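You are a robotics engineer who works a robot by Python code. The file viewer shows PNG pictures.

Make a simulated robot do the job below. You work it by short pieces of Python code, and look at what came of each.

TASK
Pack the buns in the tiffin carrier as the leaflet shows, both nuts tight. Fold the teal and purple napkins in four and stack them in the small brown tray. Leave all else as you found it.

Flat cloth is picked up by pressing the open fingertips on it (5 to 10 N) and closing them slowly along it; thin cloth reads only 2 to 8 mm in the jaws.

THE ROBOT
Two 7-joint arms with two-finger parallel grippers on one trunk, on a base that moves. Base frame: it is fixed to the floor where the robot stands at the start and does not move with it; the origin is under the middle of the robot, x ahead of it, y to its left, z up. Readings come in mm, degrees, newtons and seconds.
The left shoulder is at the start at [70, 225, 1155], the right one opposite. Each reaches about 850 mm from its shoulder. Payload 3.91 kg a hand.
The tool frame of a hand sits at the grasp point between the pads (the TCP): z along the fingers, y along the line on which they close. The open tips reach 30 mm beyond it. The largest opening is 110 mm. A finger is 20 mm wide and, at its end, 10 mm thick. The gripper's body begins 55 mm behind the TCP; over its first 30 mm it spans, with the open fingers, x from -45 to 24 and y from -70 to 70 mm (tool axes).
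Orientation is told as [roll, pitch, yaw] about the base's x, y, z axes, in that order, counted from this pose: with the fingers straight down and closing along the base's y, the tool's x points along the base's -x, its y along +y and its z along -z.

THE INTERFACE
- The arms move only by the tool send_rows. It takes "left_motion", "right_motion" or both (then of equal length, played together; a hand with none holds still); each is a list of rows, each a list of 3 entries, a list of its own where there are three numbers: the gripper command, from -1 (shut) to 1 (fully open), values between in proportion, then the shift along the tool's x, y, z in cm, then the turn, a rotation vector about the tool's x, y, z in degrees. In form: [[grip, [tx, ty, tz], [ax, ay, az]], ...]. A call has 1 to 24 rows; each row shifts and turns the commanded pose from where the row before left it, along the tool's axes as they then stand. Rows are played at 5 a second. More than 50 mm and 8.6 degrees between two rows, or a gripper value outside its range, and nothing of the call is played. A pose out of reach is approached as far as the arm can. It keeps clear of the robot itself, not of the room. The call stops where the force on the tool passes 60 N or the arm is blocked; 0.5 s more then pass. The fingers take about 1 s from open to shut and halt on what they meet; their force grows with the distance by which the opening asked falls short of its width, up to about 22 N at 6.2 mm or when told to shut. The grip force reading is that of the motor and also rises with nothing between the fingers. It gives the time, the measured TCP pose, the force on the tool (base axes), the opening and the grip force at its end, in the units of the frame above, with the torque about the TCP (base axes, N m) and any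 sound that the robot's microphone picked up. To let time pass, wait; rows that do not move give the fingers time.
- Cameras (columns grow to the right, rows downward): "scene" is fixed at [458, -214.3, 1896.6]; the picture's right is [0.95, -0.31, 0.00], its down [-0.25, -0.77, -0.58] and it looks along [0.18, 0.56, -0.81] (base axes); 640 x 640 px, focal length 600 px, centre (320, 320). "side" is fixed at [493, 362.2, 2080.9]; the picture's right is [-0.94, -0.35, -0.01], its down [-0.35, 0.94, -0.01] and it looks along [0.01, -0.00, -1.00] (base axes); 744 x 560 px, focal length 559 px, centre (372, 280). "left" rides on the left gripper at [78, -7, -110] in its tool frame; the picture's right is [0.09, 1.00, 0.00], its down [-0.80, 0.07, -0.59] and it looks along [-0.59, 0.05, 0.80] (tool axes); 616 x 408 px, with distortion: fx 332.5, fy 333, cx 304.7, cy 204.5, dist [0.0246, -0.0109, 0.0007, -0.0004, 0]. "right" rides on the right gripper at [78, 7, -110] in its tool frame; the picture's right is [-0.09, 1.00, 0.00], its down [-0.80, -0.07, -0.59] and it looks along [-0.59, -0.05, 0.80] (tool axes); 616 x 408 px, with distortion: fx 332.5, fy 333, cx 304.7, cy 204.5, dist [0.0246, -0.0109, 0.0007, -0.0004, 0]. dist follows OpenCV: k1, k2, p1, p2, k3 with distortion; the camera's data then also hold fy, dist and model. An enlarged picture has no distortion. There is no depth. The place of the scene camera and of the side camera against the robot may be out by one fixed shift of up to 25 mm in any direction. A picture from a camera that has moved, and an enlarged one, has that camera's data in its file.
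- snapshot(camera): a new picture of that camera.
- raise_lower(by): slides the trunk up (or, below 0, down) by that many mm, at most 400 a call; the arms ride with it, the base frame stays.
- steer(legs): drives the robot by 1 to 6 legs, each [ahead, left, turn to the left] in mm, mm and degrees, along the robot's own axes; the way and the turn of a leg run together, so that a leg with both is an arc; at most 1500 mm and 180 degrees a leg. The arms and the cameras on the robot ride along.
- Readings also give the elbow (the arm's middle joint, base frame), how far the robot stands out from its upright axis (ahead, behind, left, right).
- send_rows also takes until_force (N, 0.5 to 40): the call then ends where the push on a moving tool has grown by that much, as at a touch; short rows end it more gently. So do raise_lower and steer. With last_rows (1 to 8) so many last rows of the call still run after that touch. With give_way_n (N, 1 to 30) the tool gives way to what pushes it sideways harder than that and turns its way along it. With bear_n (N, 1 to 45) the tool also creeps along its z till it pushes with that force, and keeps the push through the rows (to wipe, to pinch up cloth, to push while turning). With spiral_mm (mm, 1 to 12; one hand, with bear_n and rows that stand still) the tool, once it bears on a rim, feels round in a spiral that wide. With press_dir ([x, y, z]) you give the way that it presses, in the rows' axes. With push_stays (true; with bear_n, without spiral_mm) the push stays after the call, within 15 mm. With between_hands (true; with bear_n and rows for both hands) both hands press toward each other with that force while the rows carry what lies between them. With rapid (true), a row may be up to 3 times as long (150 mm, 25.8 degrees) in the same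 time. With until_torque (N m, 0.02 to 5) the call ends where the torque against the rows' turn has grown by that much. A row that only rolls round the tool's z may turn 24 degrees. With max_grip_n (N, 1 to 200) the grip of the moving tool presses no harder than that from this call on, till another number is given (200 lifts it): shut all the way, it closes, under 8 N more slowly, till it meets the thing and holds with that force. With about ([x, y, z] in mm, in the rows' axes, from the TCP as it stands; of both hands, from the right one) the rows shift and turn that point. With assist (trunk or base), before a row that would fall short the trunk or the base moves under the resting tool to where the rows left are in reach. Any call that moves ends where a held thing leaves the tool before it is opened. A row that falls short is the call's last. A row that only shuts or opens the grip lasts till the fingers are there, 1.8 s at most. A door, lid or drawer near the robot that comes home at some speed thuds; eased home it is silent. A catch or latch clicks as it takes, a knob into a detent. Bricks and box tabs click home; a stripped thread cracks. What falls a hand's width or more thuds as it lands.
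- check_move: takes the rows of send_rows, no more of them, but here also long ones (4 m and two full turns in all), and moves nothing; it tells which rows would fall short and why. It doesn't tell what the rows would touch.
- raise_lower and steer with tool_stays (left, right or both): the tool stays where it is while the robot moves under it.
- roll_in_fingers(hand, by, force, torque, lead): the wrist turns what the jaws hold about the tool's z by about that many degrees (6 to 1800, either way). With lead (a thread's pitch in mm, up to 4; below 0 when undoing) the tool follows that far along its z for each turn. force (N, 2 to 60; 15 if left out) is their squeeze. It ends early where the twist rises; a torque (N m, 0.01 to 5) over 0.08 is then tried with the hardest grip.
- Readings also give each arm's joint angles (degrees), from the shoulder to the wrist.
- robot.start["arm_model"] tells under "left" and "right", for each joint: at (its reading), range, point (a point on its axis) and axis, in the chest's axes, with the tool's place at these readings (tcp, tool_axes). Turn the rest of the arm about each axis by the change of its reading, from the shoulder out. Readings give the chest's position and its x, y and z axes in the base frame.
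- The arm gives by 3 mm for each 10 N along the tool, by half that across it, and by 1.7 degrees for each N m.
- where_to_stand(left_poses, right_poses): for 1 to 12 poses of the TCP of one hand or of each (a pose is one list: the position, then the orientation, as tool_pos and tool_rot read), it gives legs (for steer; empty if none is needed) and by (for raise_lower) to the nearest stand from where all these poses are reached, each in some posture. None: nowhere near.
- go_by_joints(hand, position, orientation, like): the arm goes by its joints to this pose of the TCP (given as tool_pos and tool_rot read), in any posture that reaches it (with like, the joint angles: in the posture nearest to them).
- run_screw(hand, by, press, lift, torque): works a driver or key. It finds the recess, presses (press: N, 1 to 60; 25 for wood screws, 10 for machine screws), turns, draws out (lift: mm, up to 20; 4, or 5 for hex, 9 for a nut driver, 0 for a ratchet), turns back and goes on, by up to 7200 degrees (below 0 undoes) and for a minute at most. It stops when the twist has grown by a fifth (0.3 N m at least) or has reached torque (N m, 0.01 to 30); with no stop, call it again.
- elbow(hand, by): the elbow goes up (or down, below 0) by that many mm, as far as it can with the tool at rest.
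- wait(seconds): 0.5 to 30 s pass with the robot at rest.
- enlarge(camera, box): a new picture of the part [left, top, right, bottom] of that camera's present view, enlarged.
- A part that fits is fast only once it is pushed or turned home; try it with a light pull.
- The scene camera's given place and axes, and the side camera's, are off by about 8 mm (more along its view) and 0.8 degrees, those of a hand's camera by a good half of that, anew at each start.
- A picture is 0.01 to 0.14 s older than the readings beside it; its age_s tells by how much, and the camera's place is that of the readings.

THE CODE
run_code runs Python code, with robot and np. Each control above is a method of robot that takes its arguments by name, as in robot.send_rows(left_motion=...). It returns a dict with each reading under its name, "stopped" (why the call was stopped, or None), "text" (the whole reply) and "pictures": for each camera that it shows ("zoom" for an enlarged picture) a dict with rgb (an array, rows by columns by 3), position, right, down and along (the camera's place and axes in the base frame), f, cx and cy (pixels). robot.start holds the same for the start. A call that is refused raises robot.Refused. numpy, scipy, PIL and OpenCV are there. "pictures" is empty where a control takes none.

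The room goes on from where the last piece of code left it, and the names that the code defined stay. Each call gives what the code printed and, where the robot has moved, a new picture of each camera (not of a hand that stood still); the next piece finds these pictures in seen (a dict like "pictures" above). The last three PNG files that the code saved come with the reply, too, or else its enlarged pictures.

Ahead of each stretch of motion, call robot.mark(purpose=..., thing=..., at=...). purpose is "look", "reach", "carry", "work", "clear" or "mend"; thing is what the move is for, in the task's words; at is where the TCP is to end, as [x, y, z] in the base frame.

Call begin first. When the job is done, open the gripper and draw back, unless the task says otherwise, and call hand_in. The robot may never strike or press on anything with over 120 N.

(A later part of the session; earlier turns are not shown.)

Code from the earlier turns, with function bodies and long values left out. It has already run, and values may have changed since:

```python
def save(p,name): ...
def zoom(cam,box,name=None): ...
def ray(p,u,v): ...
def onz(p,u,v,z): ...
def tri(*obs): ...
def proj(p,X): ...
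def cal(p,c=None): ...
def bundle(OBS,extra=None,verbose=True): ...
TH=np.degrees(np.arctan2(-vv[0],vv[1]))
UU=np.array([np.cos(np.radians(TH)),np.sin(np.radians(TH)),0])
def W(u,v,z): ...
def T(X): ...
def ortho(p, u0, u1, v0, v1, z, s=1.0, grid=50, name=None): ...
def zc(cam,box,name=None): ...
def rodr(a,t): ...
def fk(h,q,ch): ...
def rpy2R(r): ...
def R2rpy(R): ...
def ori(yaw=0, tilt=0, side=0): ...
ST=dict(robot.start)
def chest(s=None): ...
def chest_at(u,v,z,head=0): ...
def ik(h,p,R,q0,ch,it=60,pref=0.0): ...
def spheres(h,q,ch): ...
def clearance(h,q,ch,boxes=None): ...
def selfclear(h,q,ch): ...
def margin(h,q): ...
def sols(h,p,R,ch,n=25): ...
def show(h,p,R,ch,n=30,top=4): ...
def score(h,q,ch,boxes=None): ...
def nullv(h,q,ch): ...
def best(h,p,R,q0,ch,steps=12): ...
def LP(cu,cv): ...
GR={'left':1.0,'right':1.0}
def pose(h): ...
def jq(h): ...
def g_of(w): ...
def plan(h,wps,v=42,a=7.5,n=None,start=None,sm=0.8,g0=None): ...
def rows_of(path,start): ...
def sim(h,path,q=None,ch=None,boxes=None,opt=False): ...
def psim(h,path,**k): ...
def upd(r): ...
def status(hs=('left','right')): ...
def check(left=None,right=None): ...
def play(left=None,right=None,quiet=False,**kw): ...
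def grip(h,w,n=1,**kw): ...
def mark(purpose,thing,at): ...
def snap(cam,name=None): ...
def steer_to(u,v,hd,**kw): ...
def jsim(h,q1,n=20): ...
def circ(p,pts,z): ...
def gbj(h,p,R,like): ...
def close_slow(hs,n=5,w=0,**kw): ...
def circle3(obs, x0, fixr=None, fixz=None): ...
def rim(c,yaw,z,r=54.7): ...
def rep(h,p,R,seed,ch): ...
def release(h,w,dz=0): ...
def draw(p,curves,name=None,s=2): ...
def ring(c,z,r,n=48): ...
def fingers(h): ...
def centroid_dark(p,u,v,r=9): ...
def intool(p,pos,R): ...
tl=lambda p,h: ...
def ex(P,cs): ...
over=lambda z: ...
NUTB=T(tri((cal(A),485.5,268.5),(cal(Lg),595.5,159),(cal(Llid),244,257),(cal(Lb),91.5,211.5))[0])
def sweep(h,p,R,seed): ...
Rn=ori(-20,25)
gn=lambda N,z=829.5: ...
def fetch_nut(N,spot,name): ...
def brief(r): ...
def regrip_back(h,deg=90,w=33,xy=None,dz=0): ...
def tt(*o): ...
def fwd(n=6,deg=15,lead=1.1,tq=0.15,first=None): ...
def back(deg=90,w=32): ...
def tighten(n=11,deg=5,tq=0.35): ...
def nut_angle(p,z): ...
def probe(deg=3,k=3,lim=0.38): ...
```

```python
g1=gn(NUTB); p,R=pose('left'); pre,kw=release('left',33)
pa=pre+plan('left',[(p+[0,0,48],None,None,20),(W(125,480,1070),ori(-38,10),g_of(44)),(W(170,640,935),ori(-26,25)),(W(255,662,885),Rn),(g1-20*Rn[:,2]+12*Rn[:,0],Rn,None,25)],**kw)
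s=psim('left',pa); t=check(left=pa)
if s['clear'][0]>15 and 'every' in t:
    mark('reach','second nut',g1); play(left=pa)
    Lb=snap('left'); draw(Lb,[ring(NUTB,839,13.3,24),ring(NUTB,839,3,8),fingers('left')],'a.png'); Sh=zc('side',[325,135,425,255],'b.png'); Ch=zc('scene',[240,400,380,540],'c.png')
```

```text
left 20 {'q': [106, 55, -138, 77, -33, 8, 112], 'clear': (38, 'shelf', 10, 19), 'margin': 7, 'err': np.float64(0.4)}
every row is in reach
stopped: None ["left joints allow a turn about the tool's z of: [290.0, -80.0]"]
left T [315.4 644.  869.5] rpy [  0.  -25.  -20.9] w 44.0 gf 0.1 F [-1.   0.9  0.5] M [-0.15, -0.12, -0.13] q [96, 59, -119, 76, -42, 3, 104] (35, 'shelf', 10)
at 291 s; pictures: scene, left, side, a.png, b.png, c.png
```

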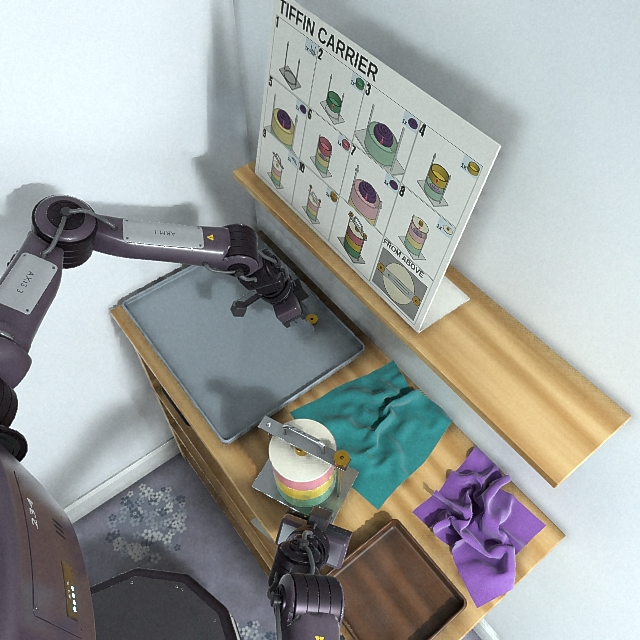

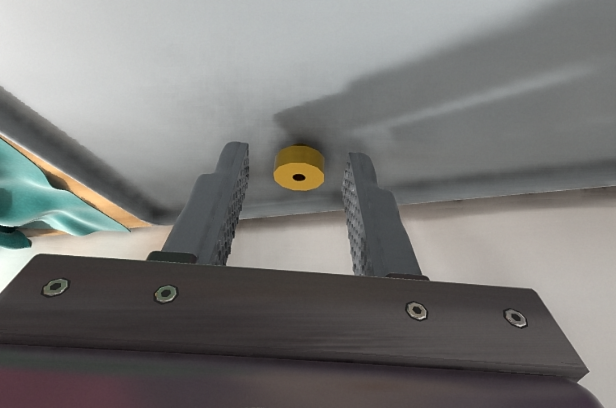

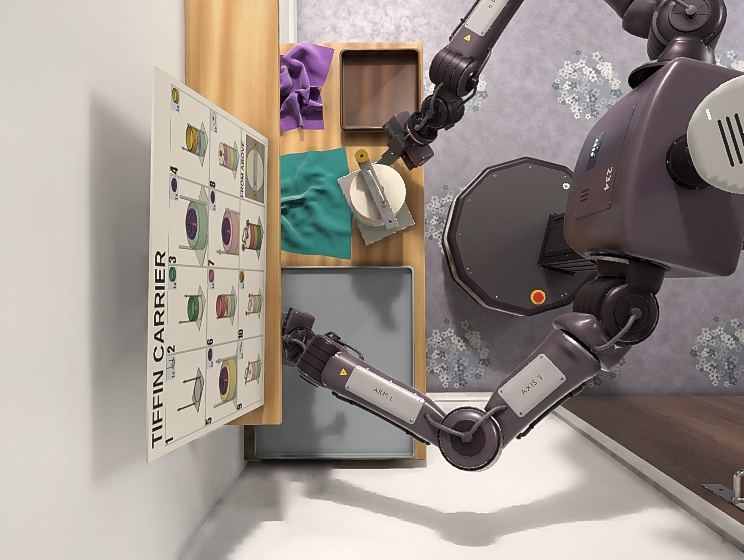

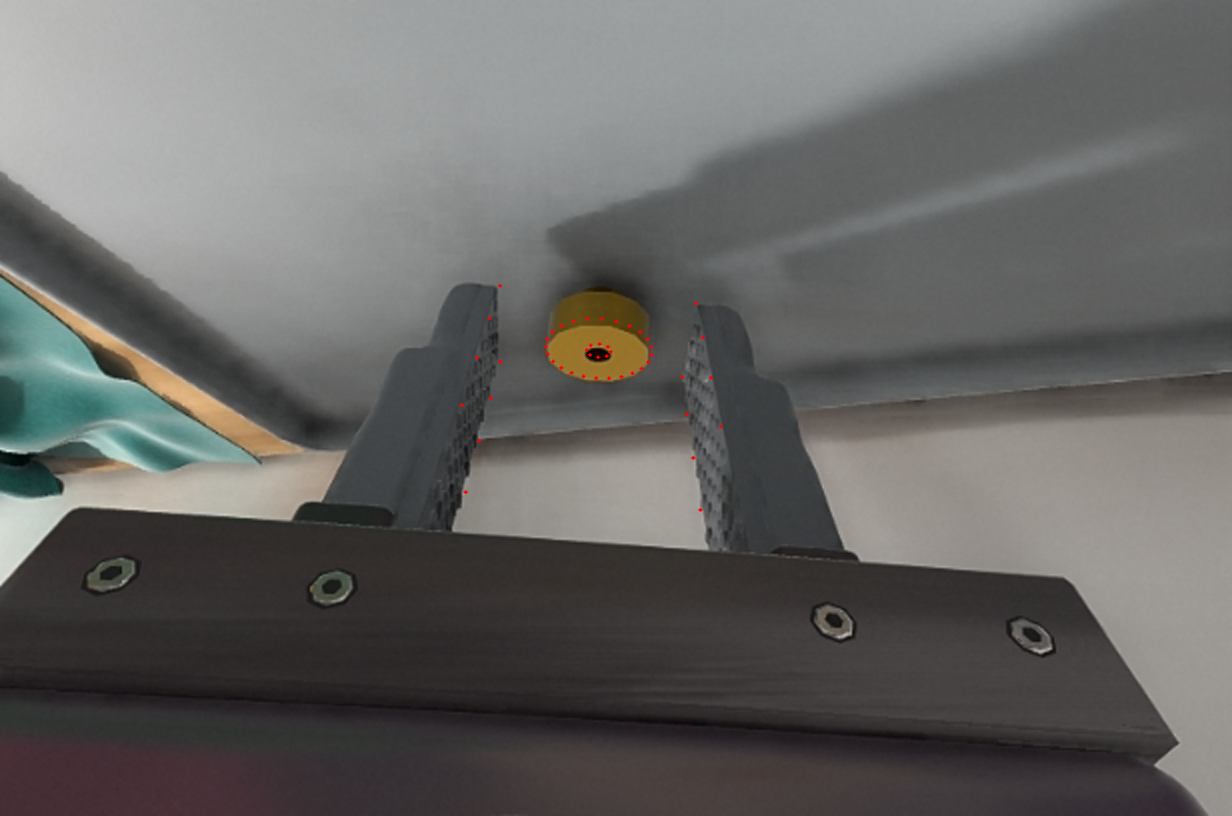

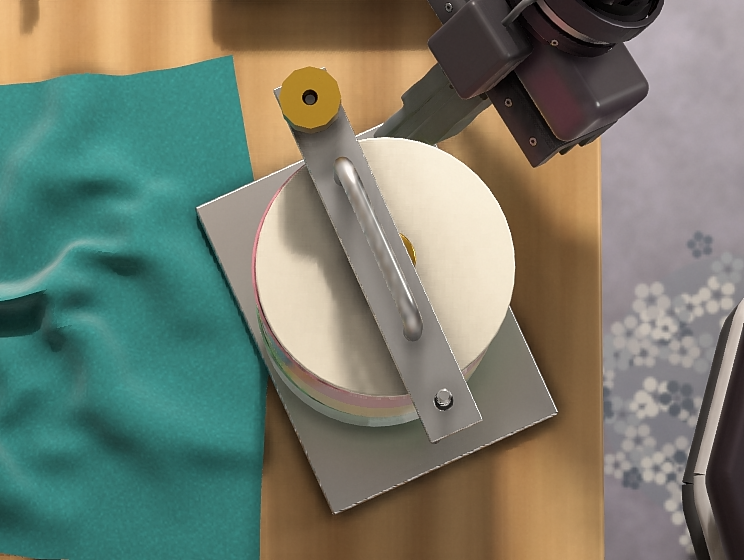

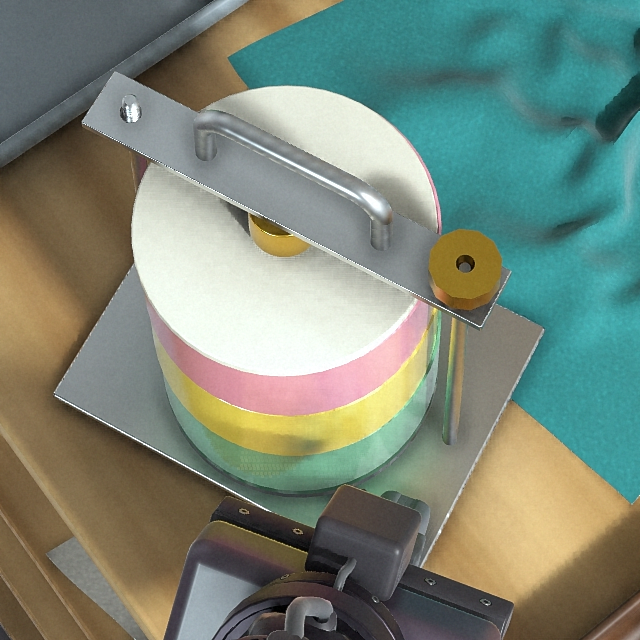

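```python
STL,e=tt((Sh,443.5,395.5),(Ch,129,100)); print('stud',STL,e); NRt,e=tt((Sh,310,97),(Ch,465,263.5)); print('nut',NRt,e)
print('mid',(STL+NRt)/2,'lid',circle3([(Sh,[(256,266),(516,266),(386,137),(380,395),(478,174),(294,358)]),(Ch,[(131,230),(285,85),(285,375)])],[112,360,963,56],fixr=55.9))
FY=np.degrees(np.arctan2(NRt[0]-STL[0],STL[1]-NRt[1])); print(FY)
nut=fetch_nut(NUTB,(160,590),'second nut')
Ln=zc('left',[230,105,370,205],'b.png')
```

```text
stud [ 85.5 421.  998.2] [0.3, 0.3]
nut [ 141.2  296.9 1002.6] [0.0, 0.0]
mid [ 113.4  358.9 1000.4] lid (array([109.7, 360.8, 963. ,  55.9]), 0.81)
24.197034979738156
stopped: None ["left joints allow a turn about the tool's z of: [290.0, -80.0]"]
left T [329.3 639.6 857.2] rpy [ -0.2 -24.9 -19.5] w 40.0 gf 0.1 F [1.4 1.1 0.4] M [-0.28, 0.21, -0.14] q [93, 56, -119, 71, -41, 4, 105] (39, 'shelf', 10)
None
left T [329.1 639.8 856.9] rpy [ -0.2 -25.1 -19.5] w 23.4 gf 21.8 F [ 1.1  0.9 -0.1] M [-0.1, 0.09, -0.09] q [93, 56, -119, 71, -41, 4, 105] (40, 'shelf', 10)
nut in hand [-1.8  0.3 20.6]
left 10 {'q': [98, 79, -122, 112, -41, -11, 96], 'clear': (38, 'shelf', 10, 0), 'margin': 25, 'err': np.float64(0.1)}
stopped: None ["left joints allow a turn about the tool's z of: [270.0, -70.0]"]
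left T [151.3 596.  857.8] rpy [  0.1 -25.  -35. ] w 23.4 gf 21.9 F [ 0.9  0.8 -0.5] M [-0.03, 0.11, -0.17] q [98, 80, -122, 113, -42, -12, 96] (51, 'lwall', 3)
nut at [160.  590.3 839.9]
stopped: None ["left joints allow a turn about the tool's z of: [280.0, -70.0]"]
left T [160.2 590.3 860.2] rpy [  0.1   0.  -34.9] w 40.3 gf 0.1 F [ 2.6  1.8 -0.6] M [-0.17, 0.26, -0.04] q [101, 57, -122, 96, -67, 4, 108] (61, 'shelf', 10)
at 297 s; pictures: scene, left, side, b.png
```

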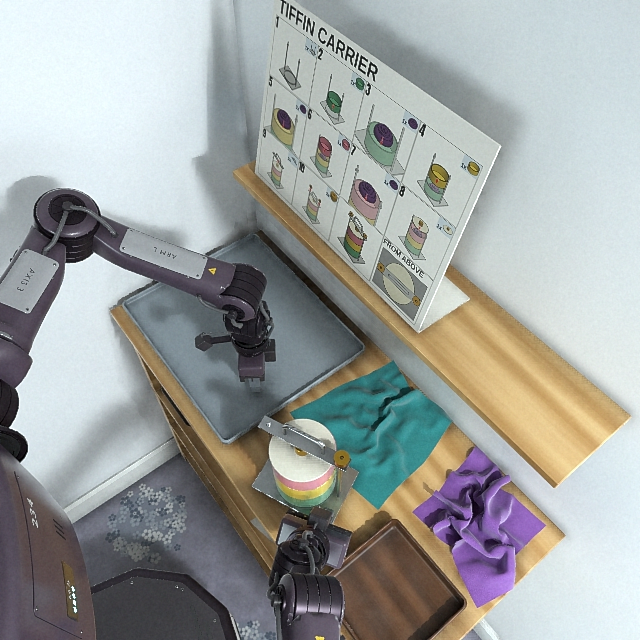

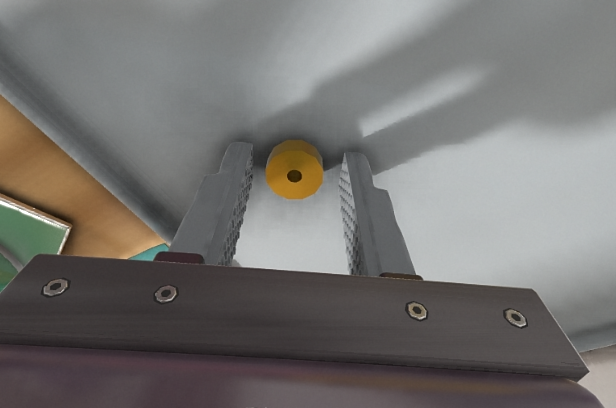

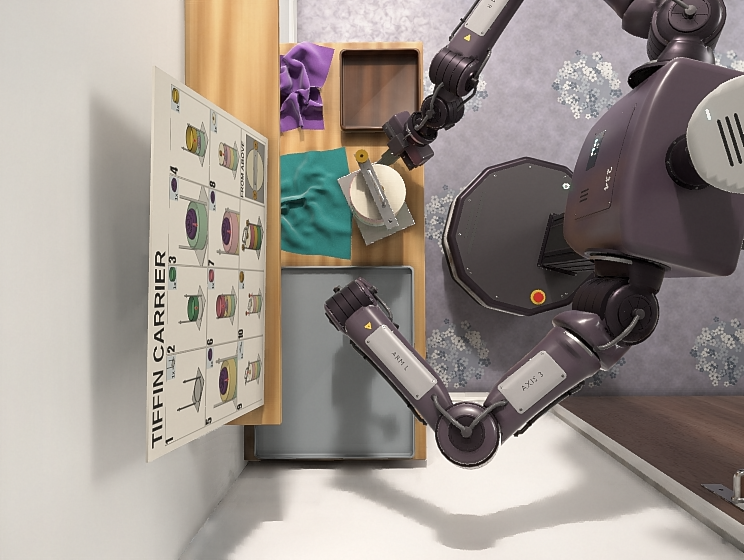

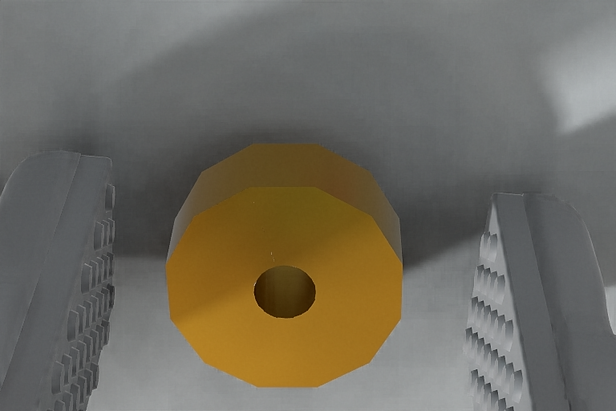

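```python
p,R=pose('left'); d=R.T@(onz(cal(Ln),284.5,292,839)-p); print(d)
play(left=[(p+R@np.array([d[0],d[1],0.2]),ori(-35,0),GR['left'])],quiet=True); close_slow(['left'],2)
p,R=pose('left'); Ln=zc('left',[230,105,370,205])
MID=((STL+NRt)/2)[:2]; LC=np.array([109.7,360.8]); dr=(LC-MID)/np.linalg.norm(LC-MID); yn=np.degrees(np.arctan2(dr[0],-dr[1])); print(dr,yn)
a0=LC+dr*(55.9+21.4+7); a1=MID+dr*(55.9+21.4)
pa=plan('left',[(p+[0,0,45]-6*UU,None,None,24),(W(40,520,975),ori(-82)),(W(a0[0]-14,a0[1]+25,990),ori(yn)),(W(*a0,987.7),None,None,15)],a=8)
s=psim('left',pa)
if s['clear'][0]>15 and 22<ST['left_width']<27:
    mark('mend','lid',W(*a1,987.7)); play(left=pa)
    Lb=snap('left'); draw(Lb,[ring(LC,963,55.9),ring(MID,963,55.9),fingers('left')],'a.png'); Ch=zc('scene',[240,400,380,540],'c.png')
```

```text
[ 0.2 -1.2 21.2]
None
left T [159.3 589.5 859.5] rpy [ -0.1  -0.1 -35.3] w 23.4 gf 22.2 F [1.8 1.5 0.5] M [-0.19, 0.15, -0.08] q [101, 57, -122, 96, -67, 4, 107] (62, 'shelf', 10)
[-0.9  0.5] -117.12094598327691
left 17 {'q': [115, 35, -110, 118, -75, 15, 69], 'clear': (55, 'shelf', 10, 1), 'margin': 4, 'err': np.float64(0.3)}
stopped: None ["left joints allow a turn about the tool's z of: [250.0, -100.0]"]
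left T [ 34.6 398.7 988.3] rpy [  -0.3   -0.1 -116.8] w 23.4 gf 21.9 F [ 7.6 -2.8 -2.3] M [0.62, 0.88, 0.05] q [120, 33, -115, 119, -71, 18, 71] (180, 'shelf', 15)
at 304 s; pictures: scene, left, side, a.png, c.png
```

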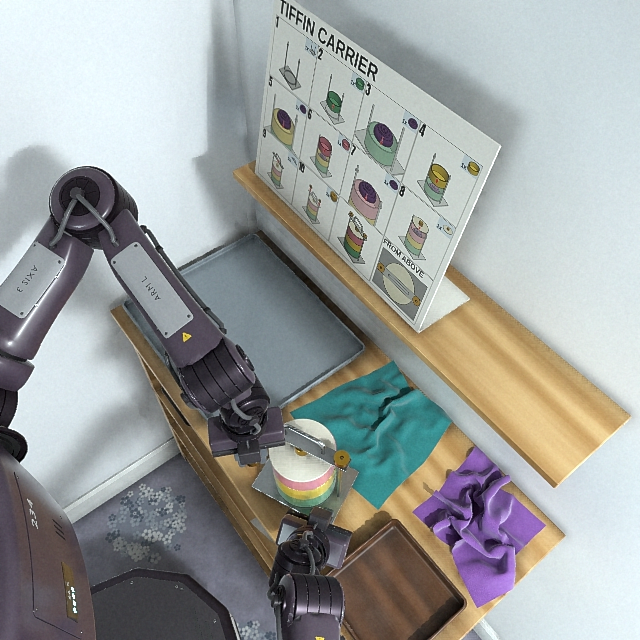

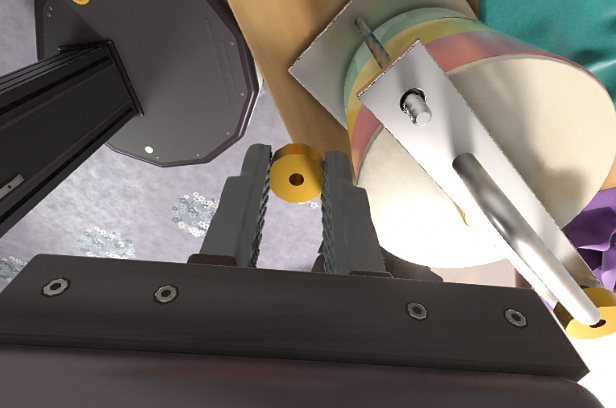

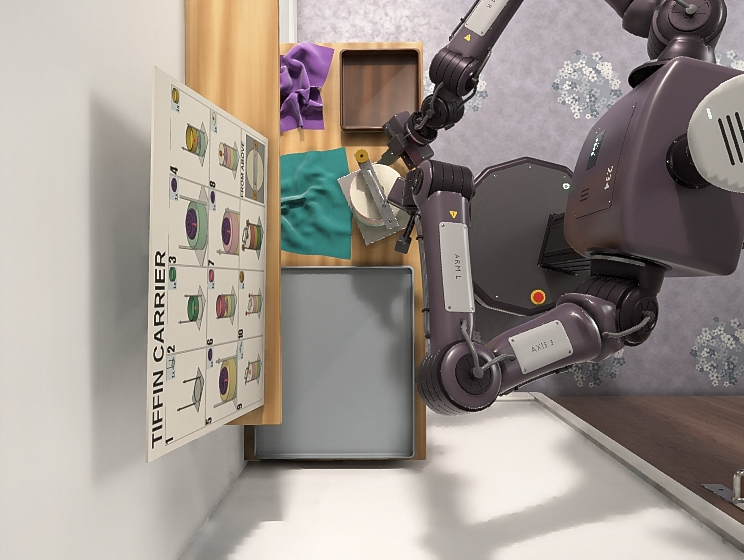

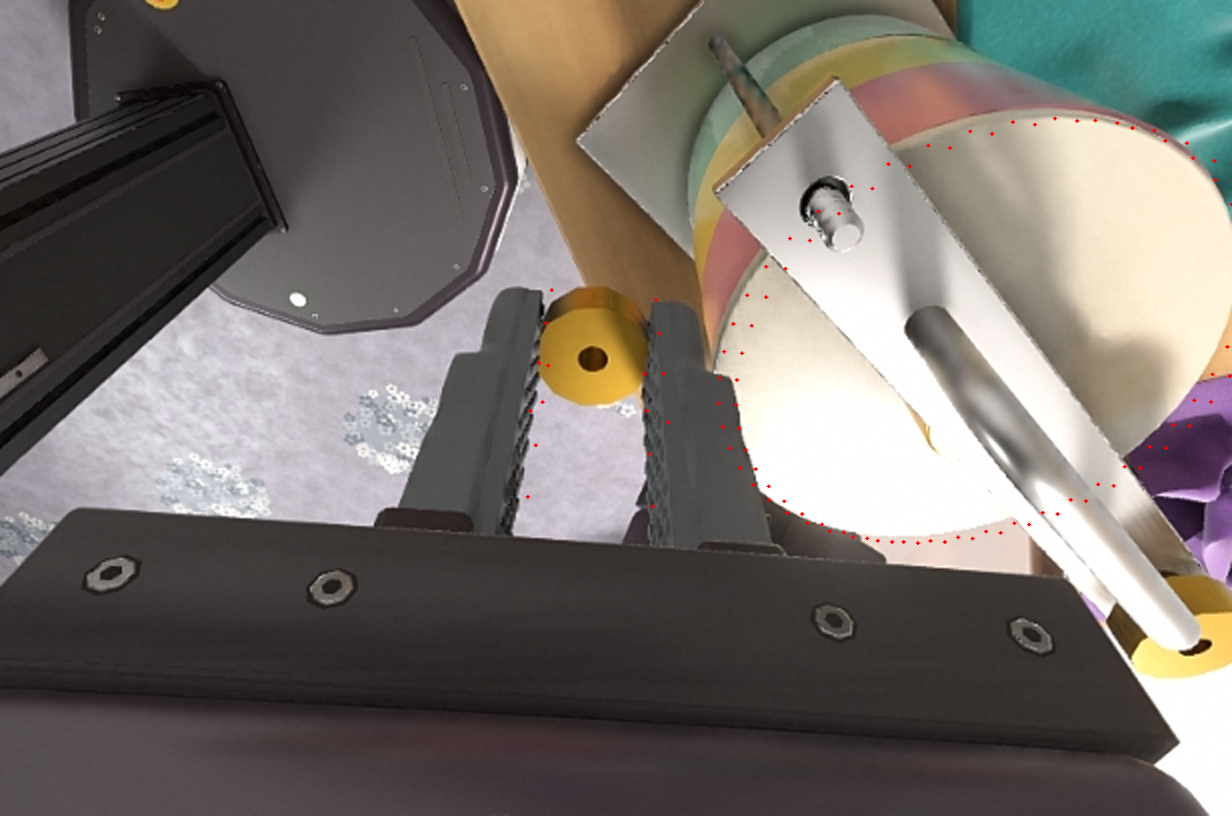

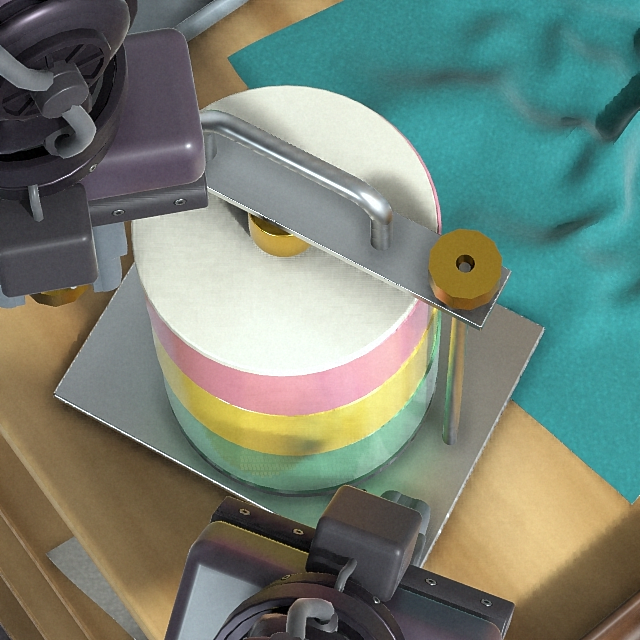

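```python
Lst=zc('left',[380,70,460,140])
p,R=pose('left'); t=T(p)
play(left=plan('left',[(W(*(t[:2]-dr*9.5),987.7),None,None,2.5)],sm=.2))
Ch=zc('scene',[240,400,380,540],'c.png'); Lb=snap('left'); draw(Lb,[ring(MID,963,55.9),fingers('left')],'a.png'); save(Lst,'b.png')
```

```text
stopped: None ["left joints allow a turn about the tool's z of: [250.0, -100.0]"]
left T [ 43.  394.7 987.6] rpy [  -0.4   -0.1 -116.8] w 23.4 gf 22.0 F [ 5.2 -0.3 -2.8] M [0.37, 0.64, 0.21] q [120, 32, -116, 117, -70, 18, 70] (172, 'shelf', 15)
at 305 s; pictures: scene, left, side, c.png, a.png, b.png
```

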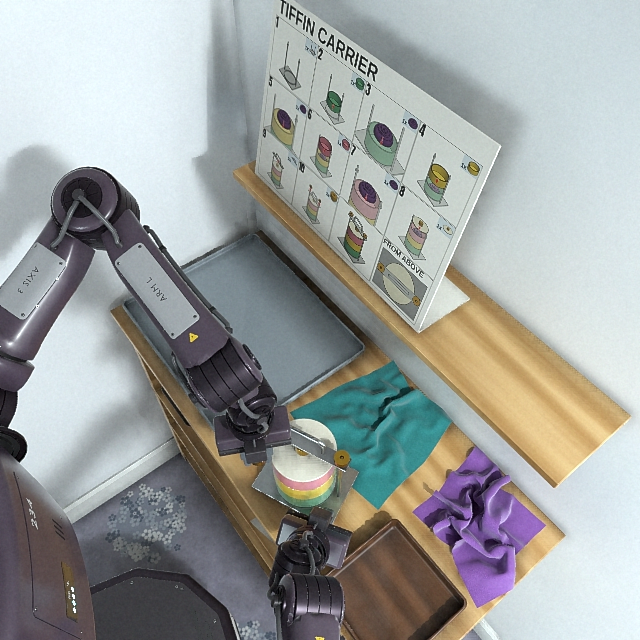

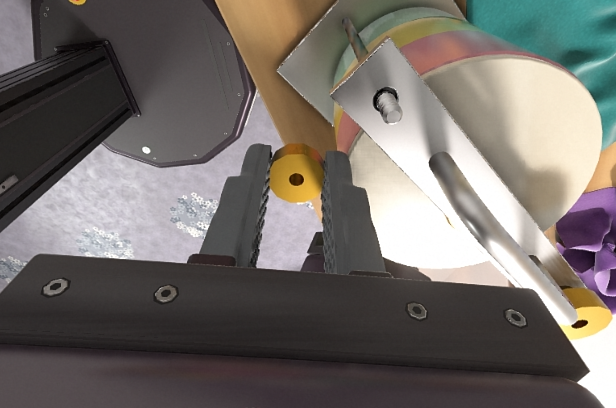

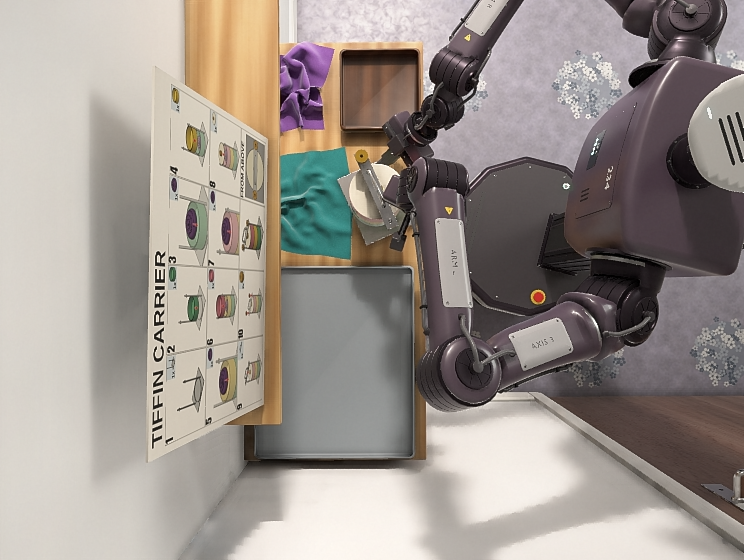

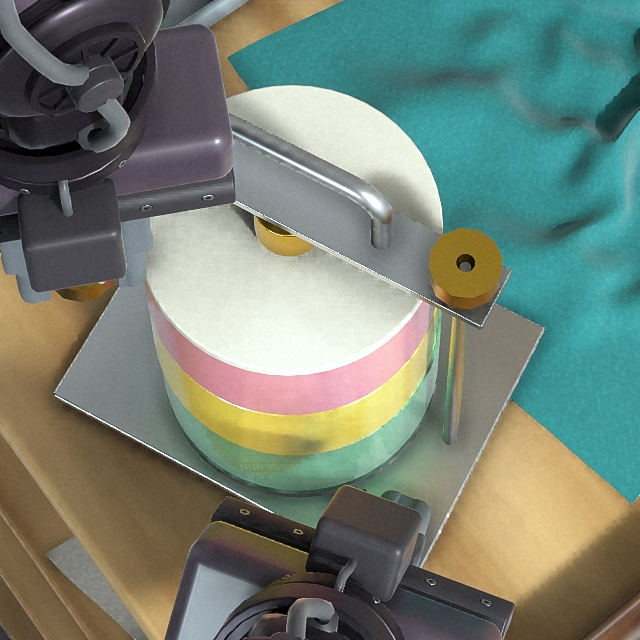

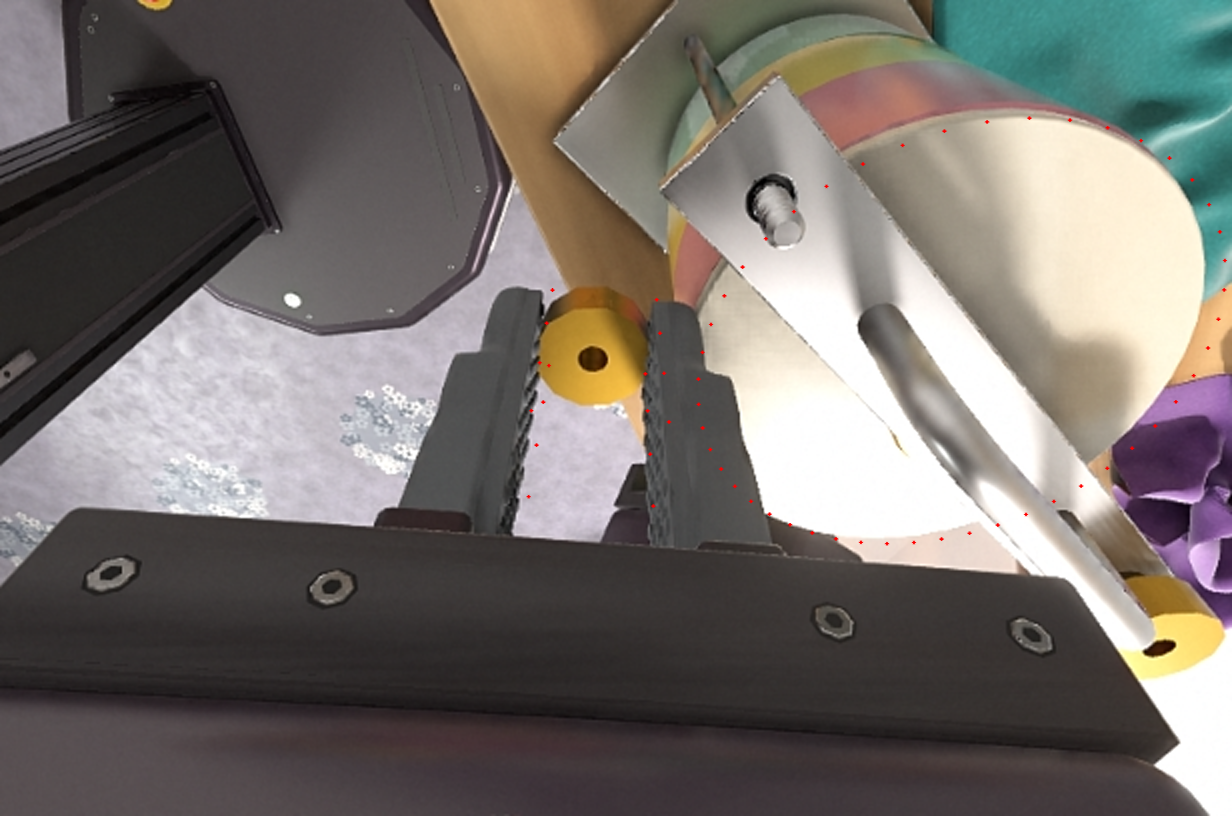

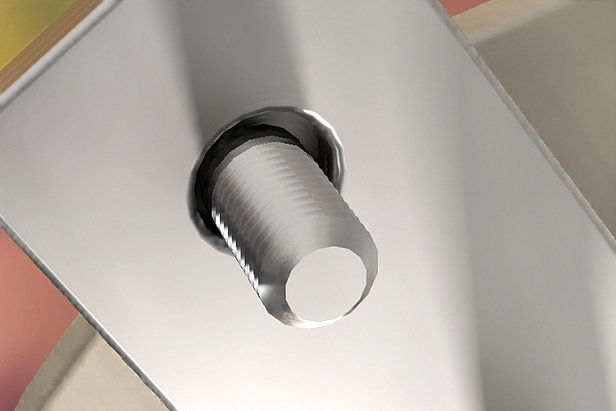

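```python
Xl=T(onz(cal(Lst),326,283,997.6)); print(Xl,STL)
SL=(Xl[:2]+STL[:2])/2
p,R=pose('left'); t=T(p); YN=FY-90-44
pa=[(W(*(t[:2]-dr*1.3),987.6),R,-1)]
play(left=pa,quiet=True)
pa=plan('left',[(W(*(t[:2]+dr*5),995),None,None,8),(W(*(t[:2]+dr*5),1045),None,None,25),(W(*SL,1053),ori(YN),None,22),(W(*SL,1038),None,None,8)],sm=.6)
psim('left',pa); mark('carry','second nut',W(*SL,1024)); play(left=pa)
Ln2=zc('left',[230,105,370,205]); Ch=zc('scene',[245,400,305,460],'c.png')
p,R=pose('left'); c=cal(Ln2); draw(Ln2,[ring(T(p),985.5,3.9,24),ring(T(p),p[2]-20.7,3.2,16)],'a.png')
```

```text
[ 84.3 421.7 997.6] [ 85.5 421.  998.2]
left 10 {'q': [125, 36, -117, 110, -75, 25, 66], 'clear': (120, 'shelf', 16, 7), 'margin': 8, 'err': np.float64(0.4)}
stopped: None ["left joints allow a turn about the tool's z of: [250.0, -100.0]"]
left T [  84.7  420.6 1038. ] rpy [   0.1    0.1 -110.1] w 23.4 gf 22.0 F [ 5.8 -3.4 -2. ] M [0.67, 0.56, 0.14] q [128, 35, -120, 112, -73, 26, 67] (126, 'shelf', 16)
at 308 s; pictures: scene, left, side, c.png, a.png
```

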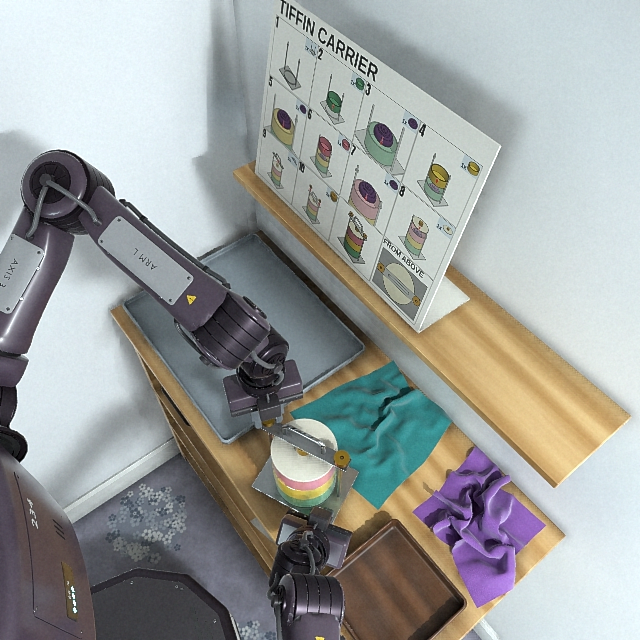

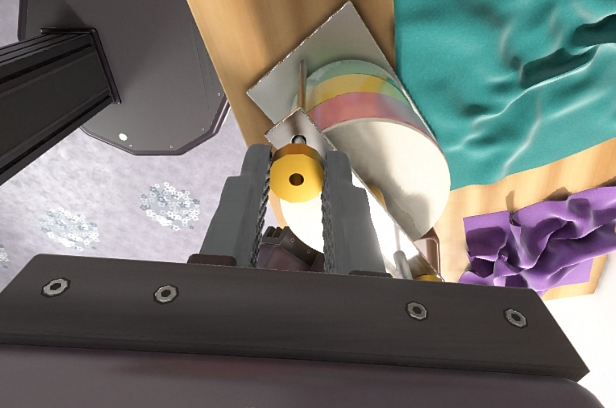

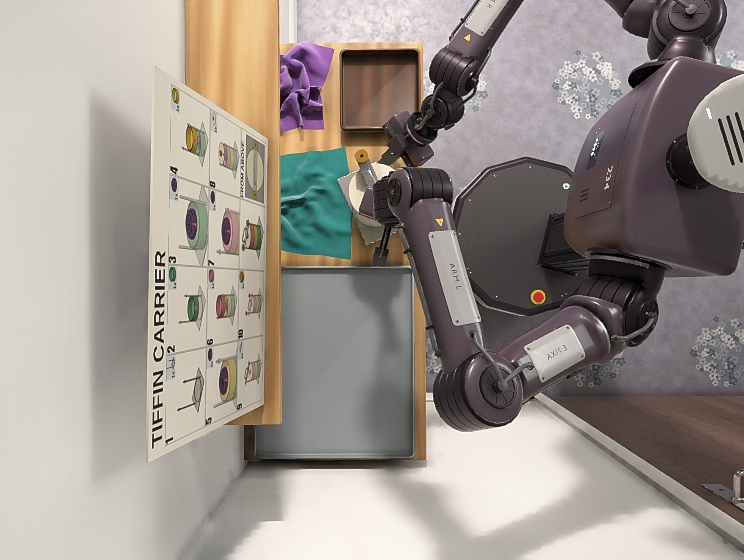

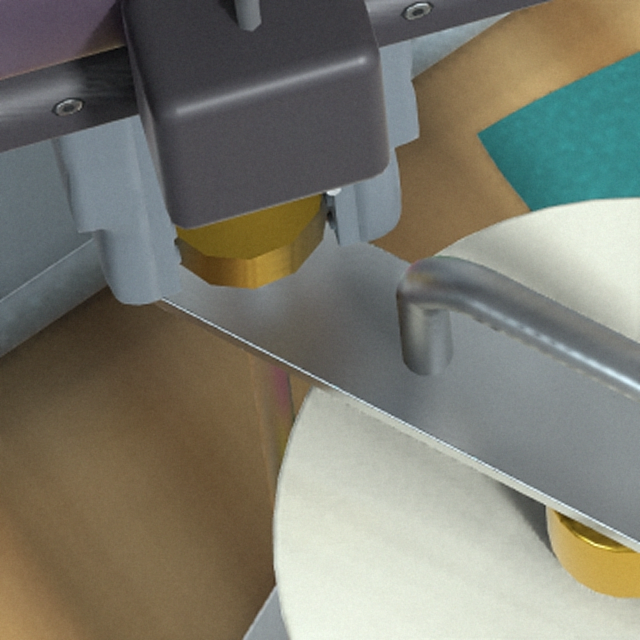

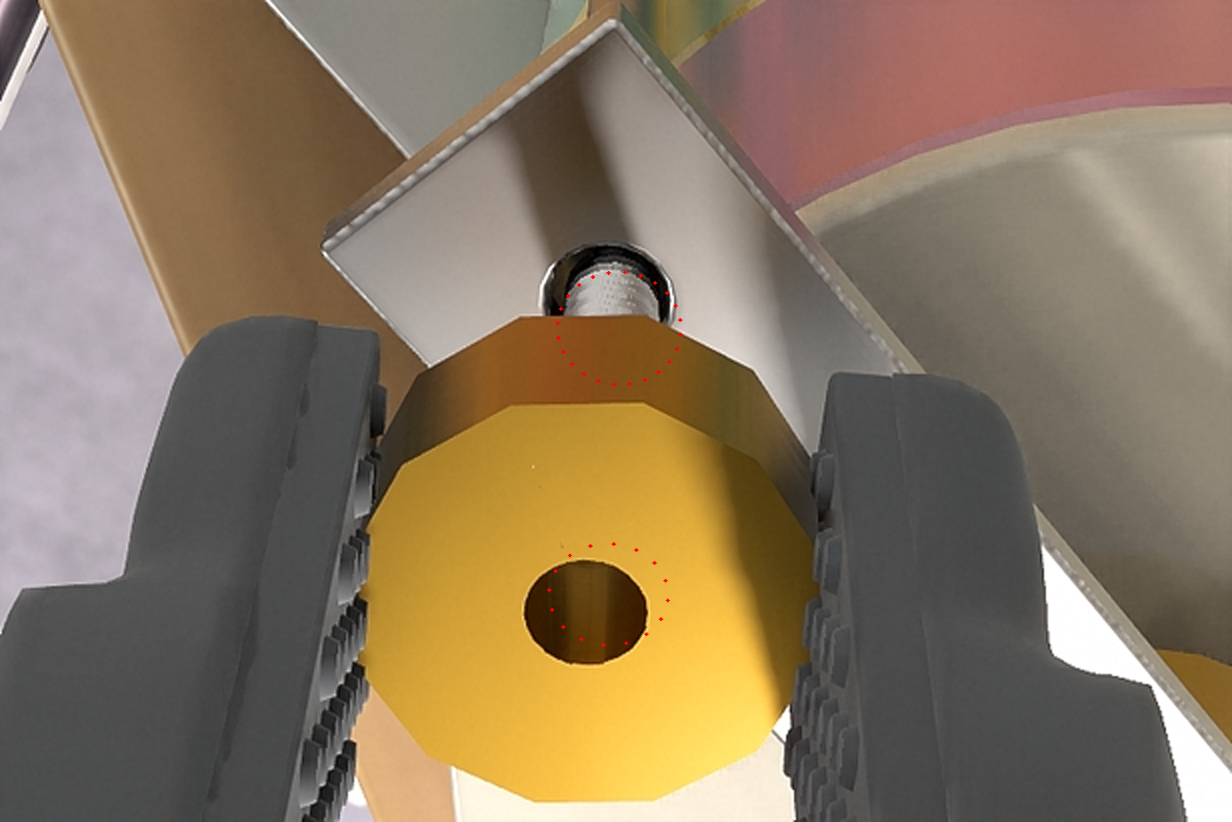

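```python
c=cal(Ln2); p,R=pose('left')
Xn=onz(c,293,306,p[2]-20.5); Xs=onz(c,305.5,154,985.7); d=R.T@(Xs-Xn); print('stud - nut',d, 'nut in tool',R.T@(Xn-p))
print('by poses',R.T@(W(*SL,0)-np.array([p[0],p[1],0])))
print('scene',proj(cal(Ch),[Xn[0],Xn[1],p[2]-20.5]),proj(cal(Ch),W(*STL[:2],p[2]-20.5)))
```

```text
stud - nut [ 2.5  0.4 31.8] nut in tool [-1.1 -1.1 20.5]
by poses [ 0.7 -0.   0. ]
scene [[234.  189.4]] [[242.  176.7]]
at 308 s; pictures: none, as the robot has not moved
```

```python
im=draw(Ch,[ring(STL,p[2]-20.5,12.4,36),ring(STL,p[2]-30.5,12.4,36)],'a.png',s=1.5)
print(Ch['f'],Ch['cx'],Ch['cy'],Ch['rgb'].shape)
```

```text
6397.9 800.0 -853.3 (640, 640, 3)
at 308 s; pictures: a.png
```

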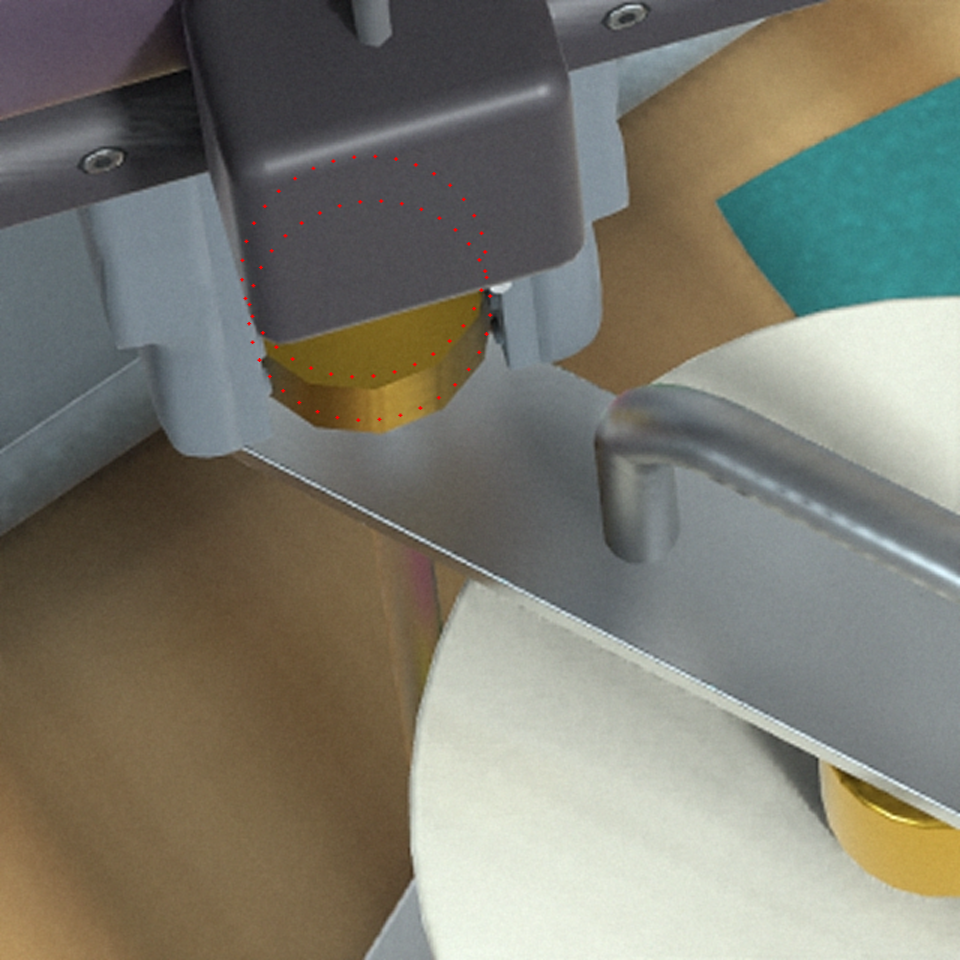

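```python
p,R=pose('left')
play(left=[(p+R@np.array([2.0,0.1,z]),R,-1) for z in (1.5,3.5,5.2,6.6)],quiet=True); status(['left'])
r=upd(robot.send_rows(left_motion=[[-1,[0,0,0],[0,0,0]]]*6,bear_n=6)); brief(r); status()
Ln2=zc('left',[230,105,370,205],'a.png')
```

```text
left T [  85.4  422.4 1031.3] rpy [   0.2    0.1 -110.1] w 23.4 gf 21.4 F [ 5.4 -3.  -1.8] M [0.64, 0.55, 0.03] q [127, 35, -120, 112, -72, 25, 67] (128, 'shelf', 16)
None ['t: 310.2', "left joints allow a turn about the tool's z of: [250.0, -100.0]"]
left T [  86.1  422.1 1024.3] rpy [   0.2    0.1 -110.1] w 23.4 gf 22.4 F [ 6.6 -1.9  4.9] M [0.61, 0.66, 0.05] q [126, 35, -120, 112, -72, 24, 67] (129, 'shelf', 15)
right T [ 89.3 271.8 854.7] rpy [ -0.2 -40.9  32.3] w 0.0 gf 17.2 F [-1.2 -1.5 17.2] M [-0.08, -0.12, 0.36] q [68, 39, -96, 108, -31, -30, 90] (52, 'table', 15)
at 310 s; pictures: scene, left, side, a.png
```

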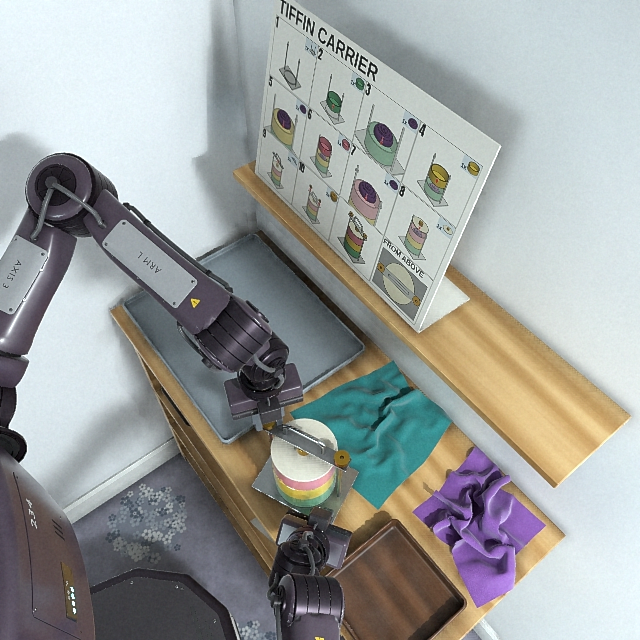

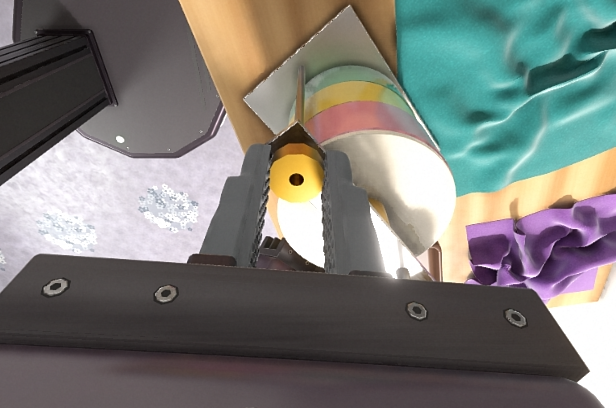

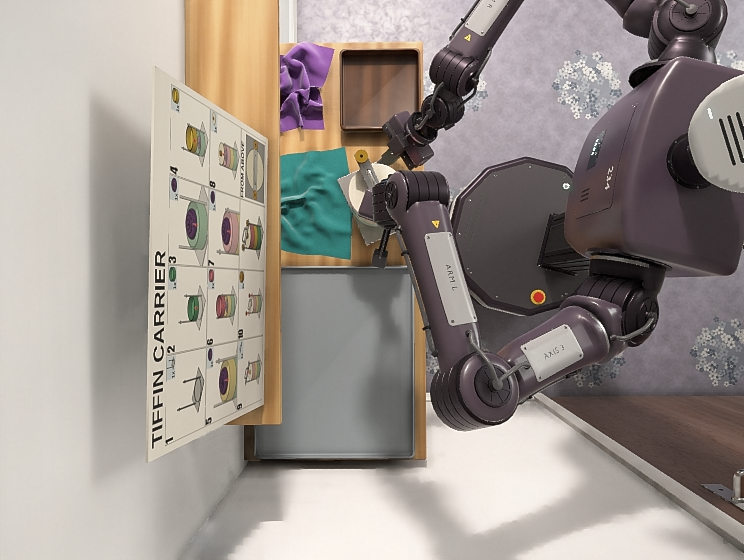

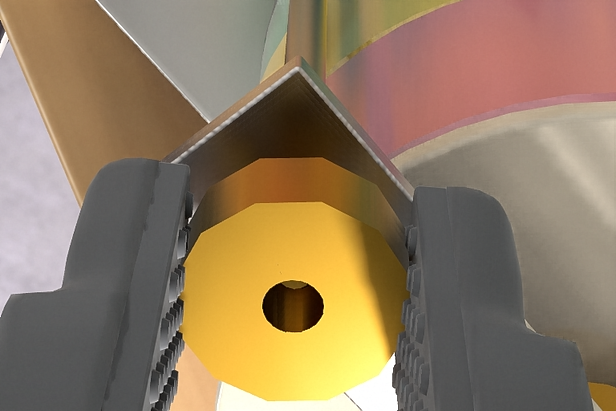

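```python
mark('work','second nut',W(*SL,1022))
g=g_of(32)
r=upd(robot.send_rows(left_motion=[[g,[0,0,0],[0,0,0]],[g,[-0.11,0,-0.12],[0,0,-22.5]]]+[[g,[0,0,0],[0,0,-22.5]]]*3+[[-1,[0,0,0],[0,0,0]]])); brief(r); status(['left'])
r=upd(robot.send_rows(left_motion=[[-1,[0,0,0],[0,0,0]]]+[[-1,[0,0,0],[0,0,18]]]*5,bear_n=5)); brief(r); status(['left']); GR['left']=-1
def stroke(lead=1.0,dz=0,dxy=(0,0)):
    rows=[[g,[0,0,0],[0,0,0]],[g,[dxy[0]/10,dxy[1]/10,dz/10],[0,0,-22.5]]]+[[g,[0,0,0],[0,0,-22.5]]]*3+[[-1,[0,0,0],[0,0,0]]]+[[-1,[0,0,lead/200],[0,0,18]]]*5
    r=upd(robot.send_rows(left_motion=rows)); print(r['stopped'],T(pose('left')[0]),round(ST['left_tool_rot'][2]-TH,1),'w',ST['left_width'],'Fz',ST['left_ft_force'][2],'Mz',ST['left_ft_torque'][2],'t',r['t']); return r
stroke(dz=-1.0); stroke()
Ln2=zc('left',[230,105,370,205],'a.png')
```

```text
None ['t: 313.0', "left joints allow a turn about the tool's z of: [340.0, -10.0]"]
left T [  85.6  421.7 1022. ] rpy [  0.1  -0.1 -20.1] w 23.4 gf 22.0 F [ 0.7  1.8 -0.7] M [-0.14, -0.03, -0.1] q [124, 36, -118, 111, -74, 23, 156] (123, 'shelf', 18)
None ['t: 314.7', "left joints allow a turn about the tool's z of: [250.0, -100.0]"]
left T [  86.   422.  1021.6] rpy [   0.2    0.  -109.7] w 23.4 gf 22.6 F [ 6.8 -1.5  3.7] M [0.71, 0.75, 0.04] q [128, 34, -122, 112, -70, 25, 68] (130, 'shelf', 15)
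None [  85.6  422.  1019.7] -110.0 w 23.4 Fz -1.7 Mz 0.12 t 318.5
None [  85.9  422.4 1019. ] -110.0 w 23.4 Fz -1.9 Mz 0.04 t 322.4
at 322 s; pictures: scene, left, side, a.png
```

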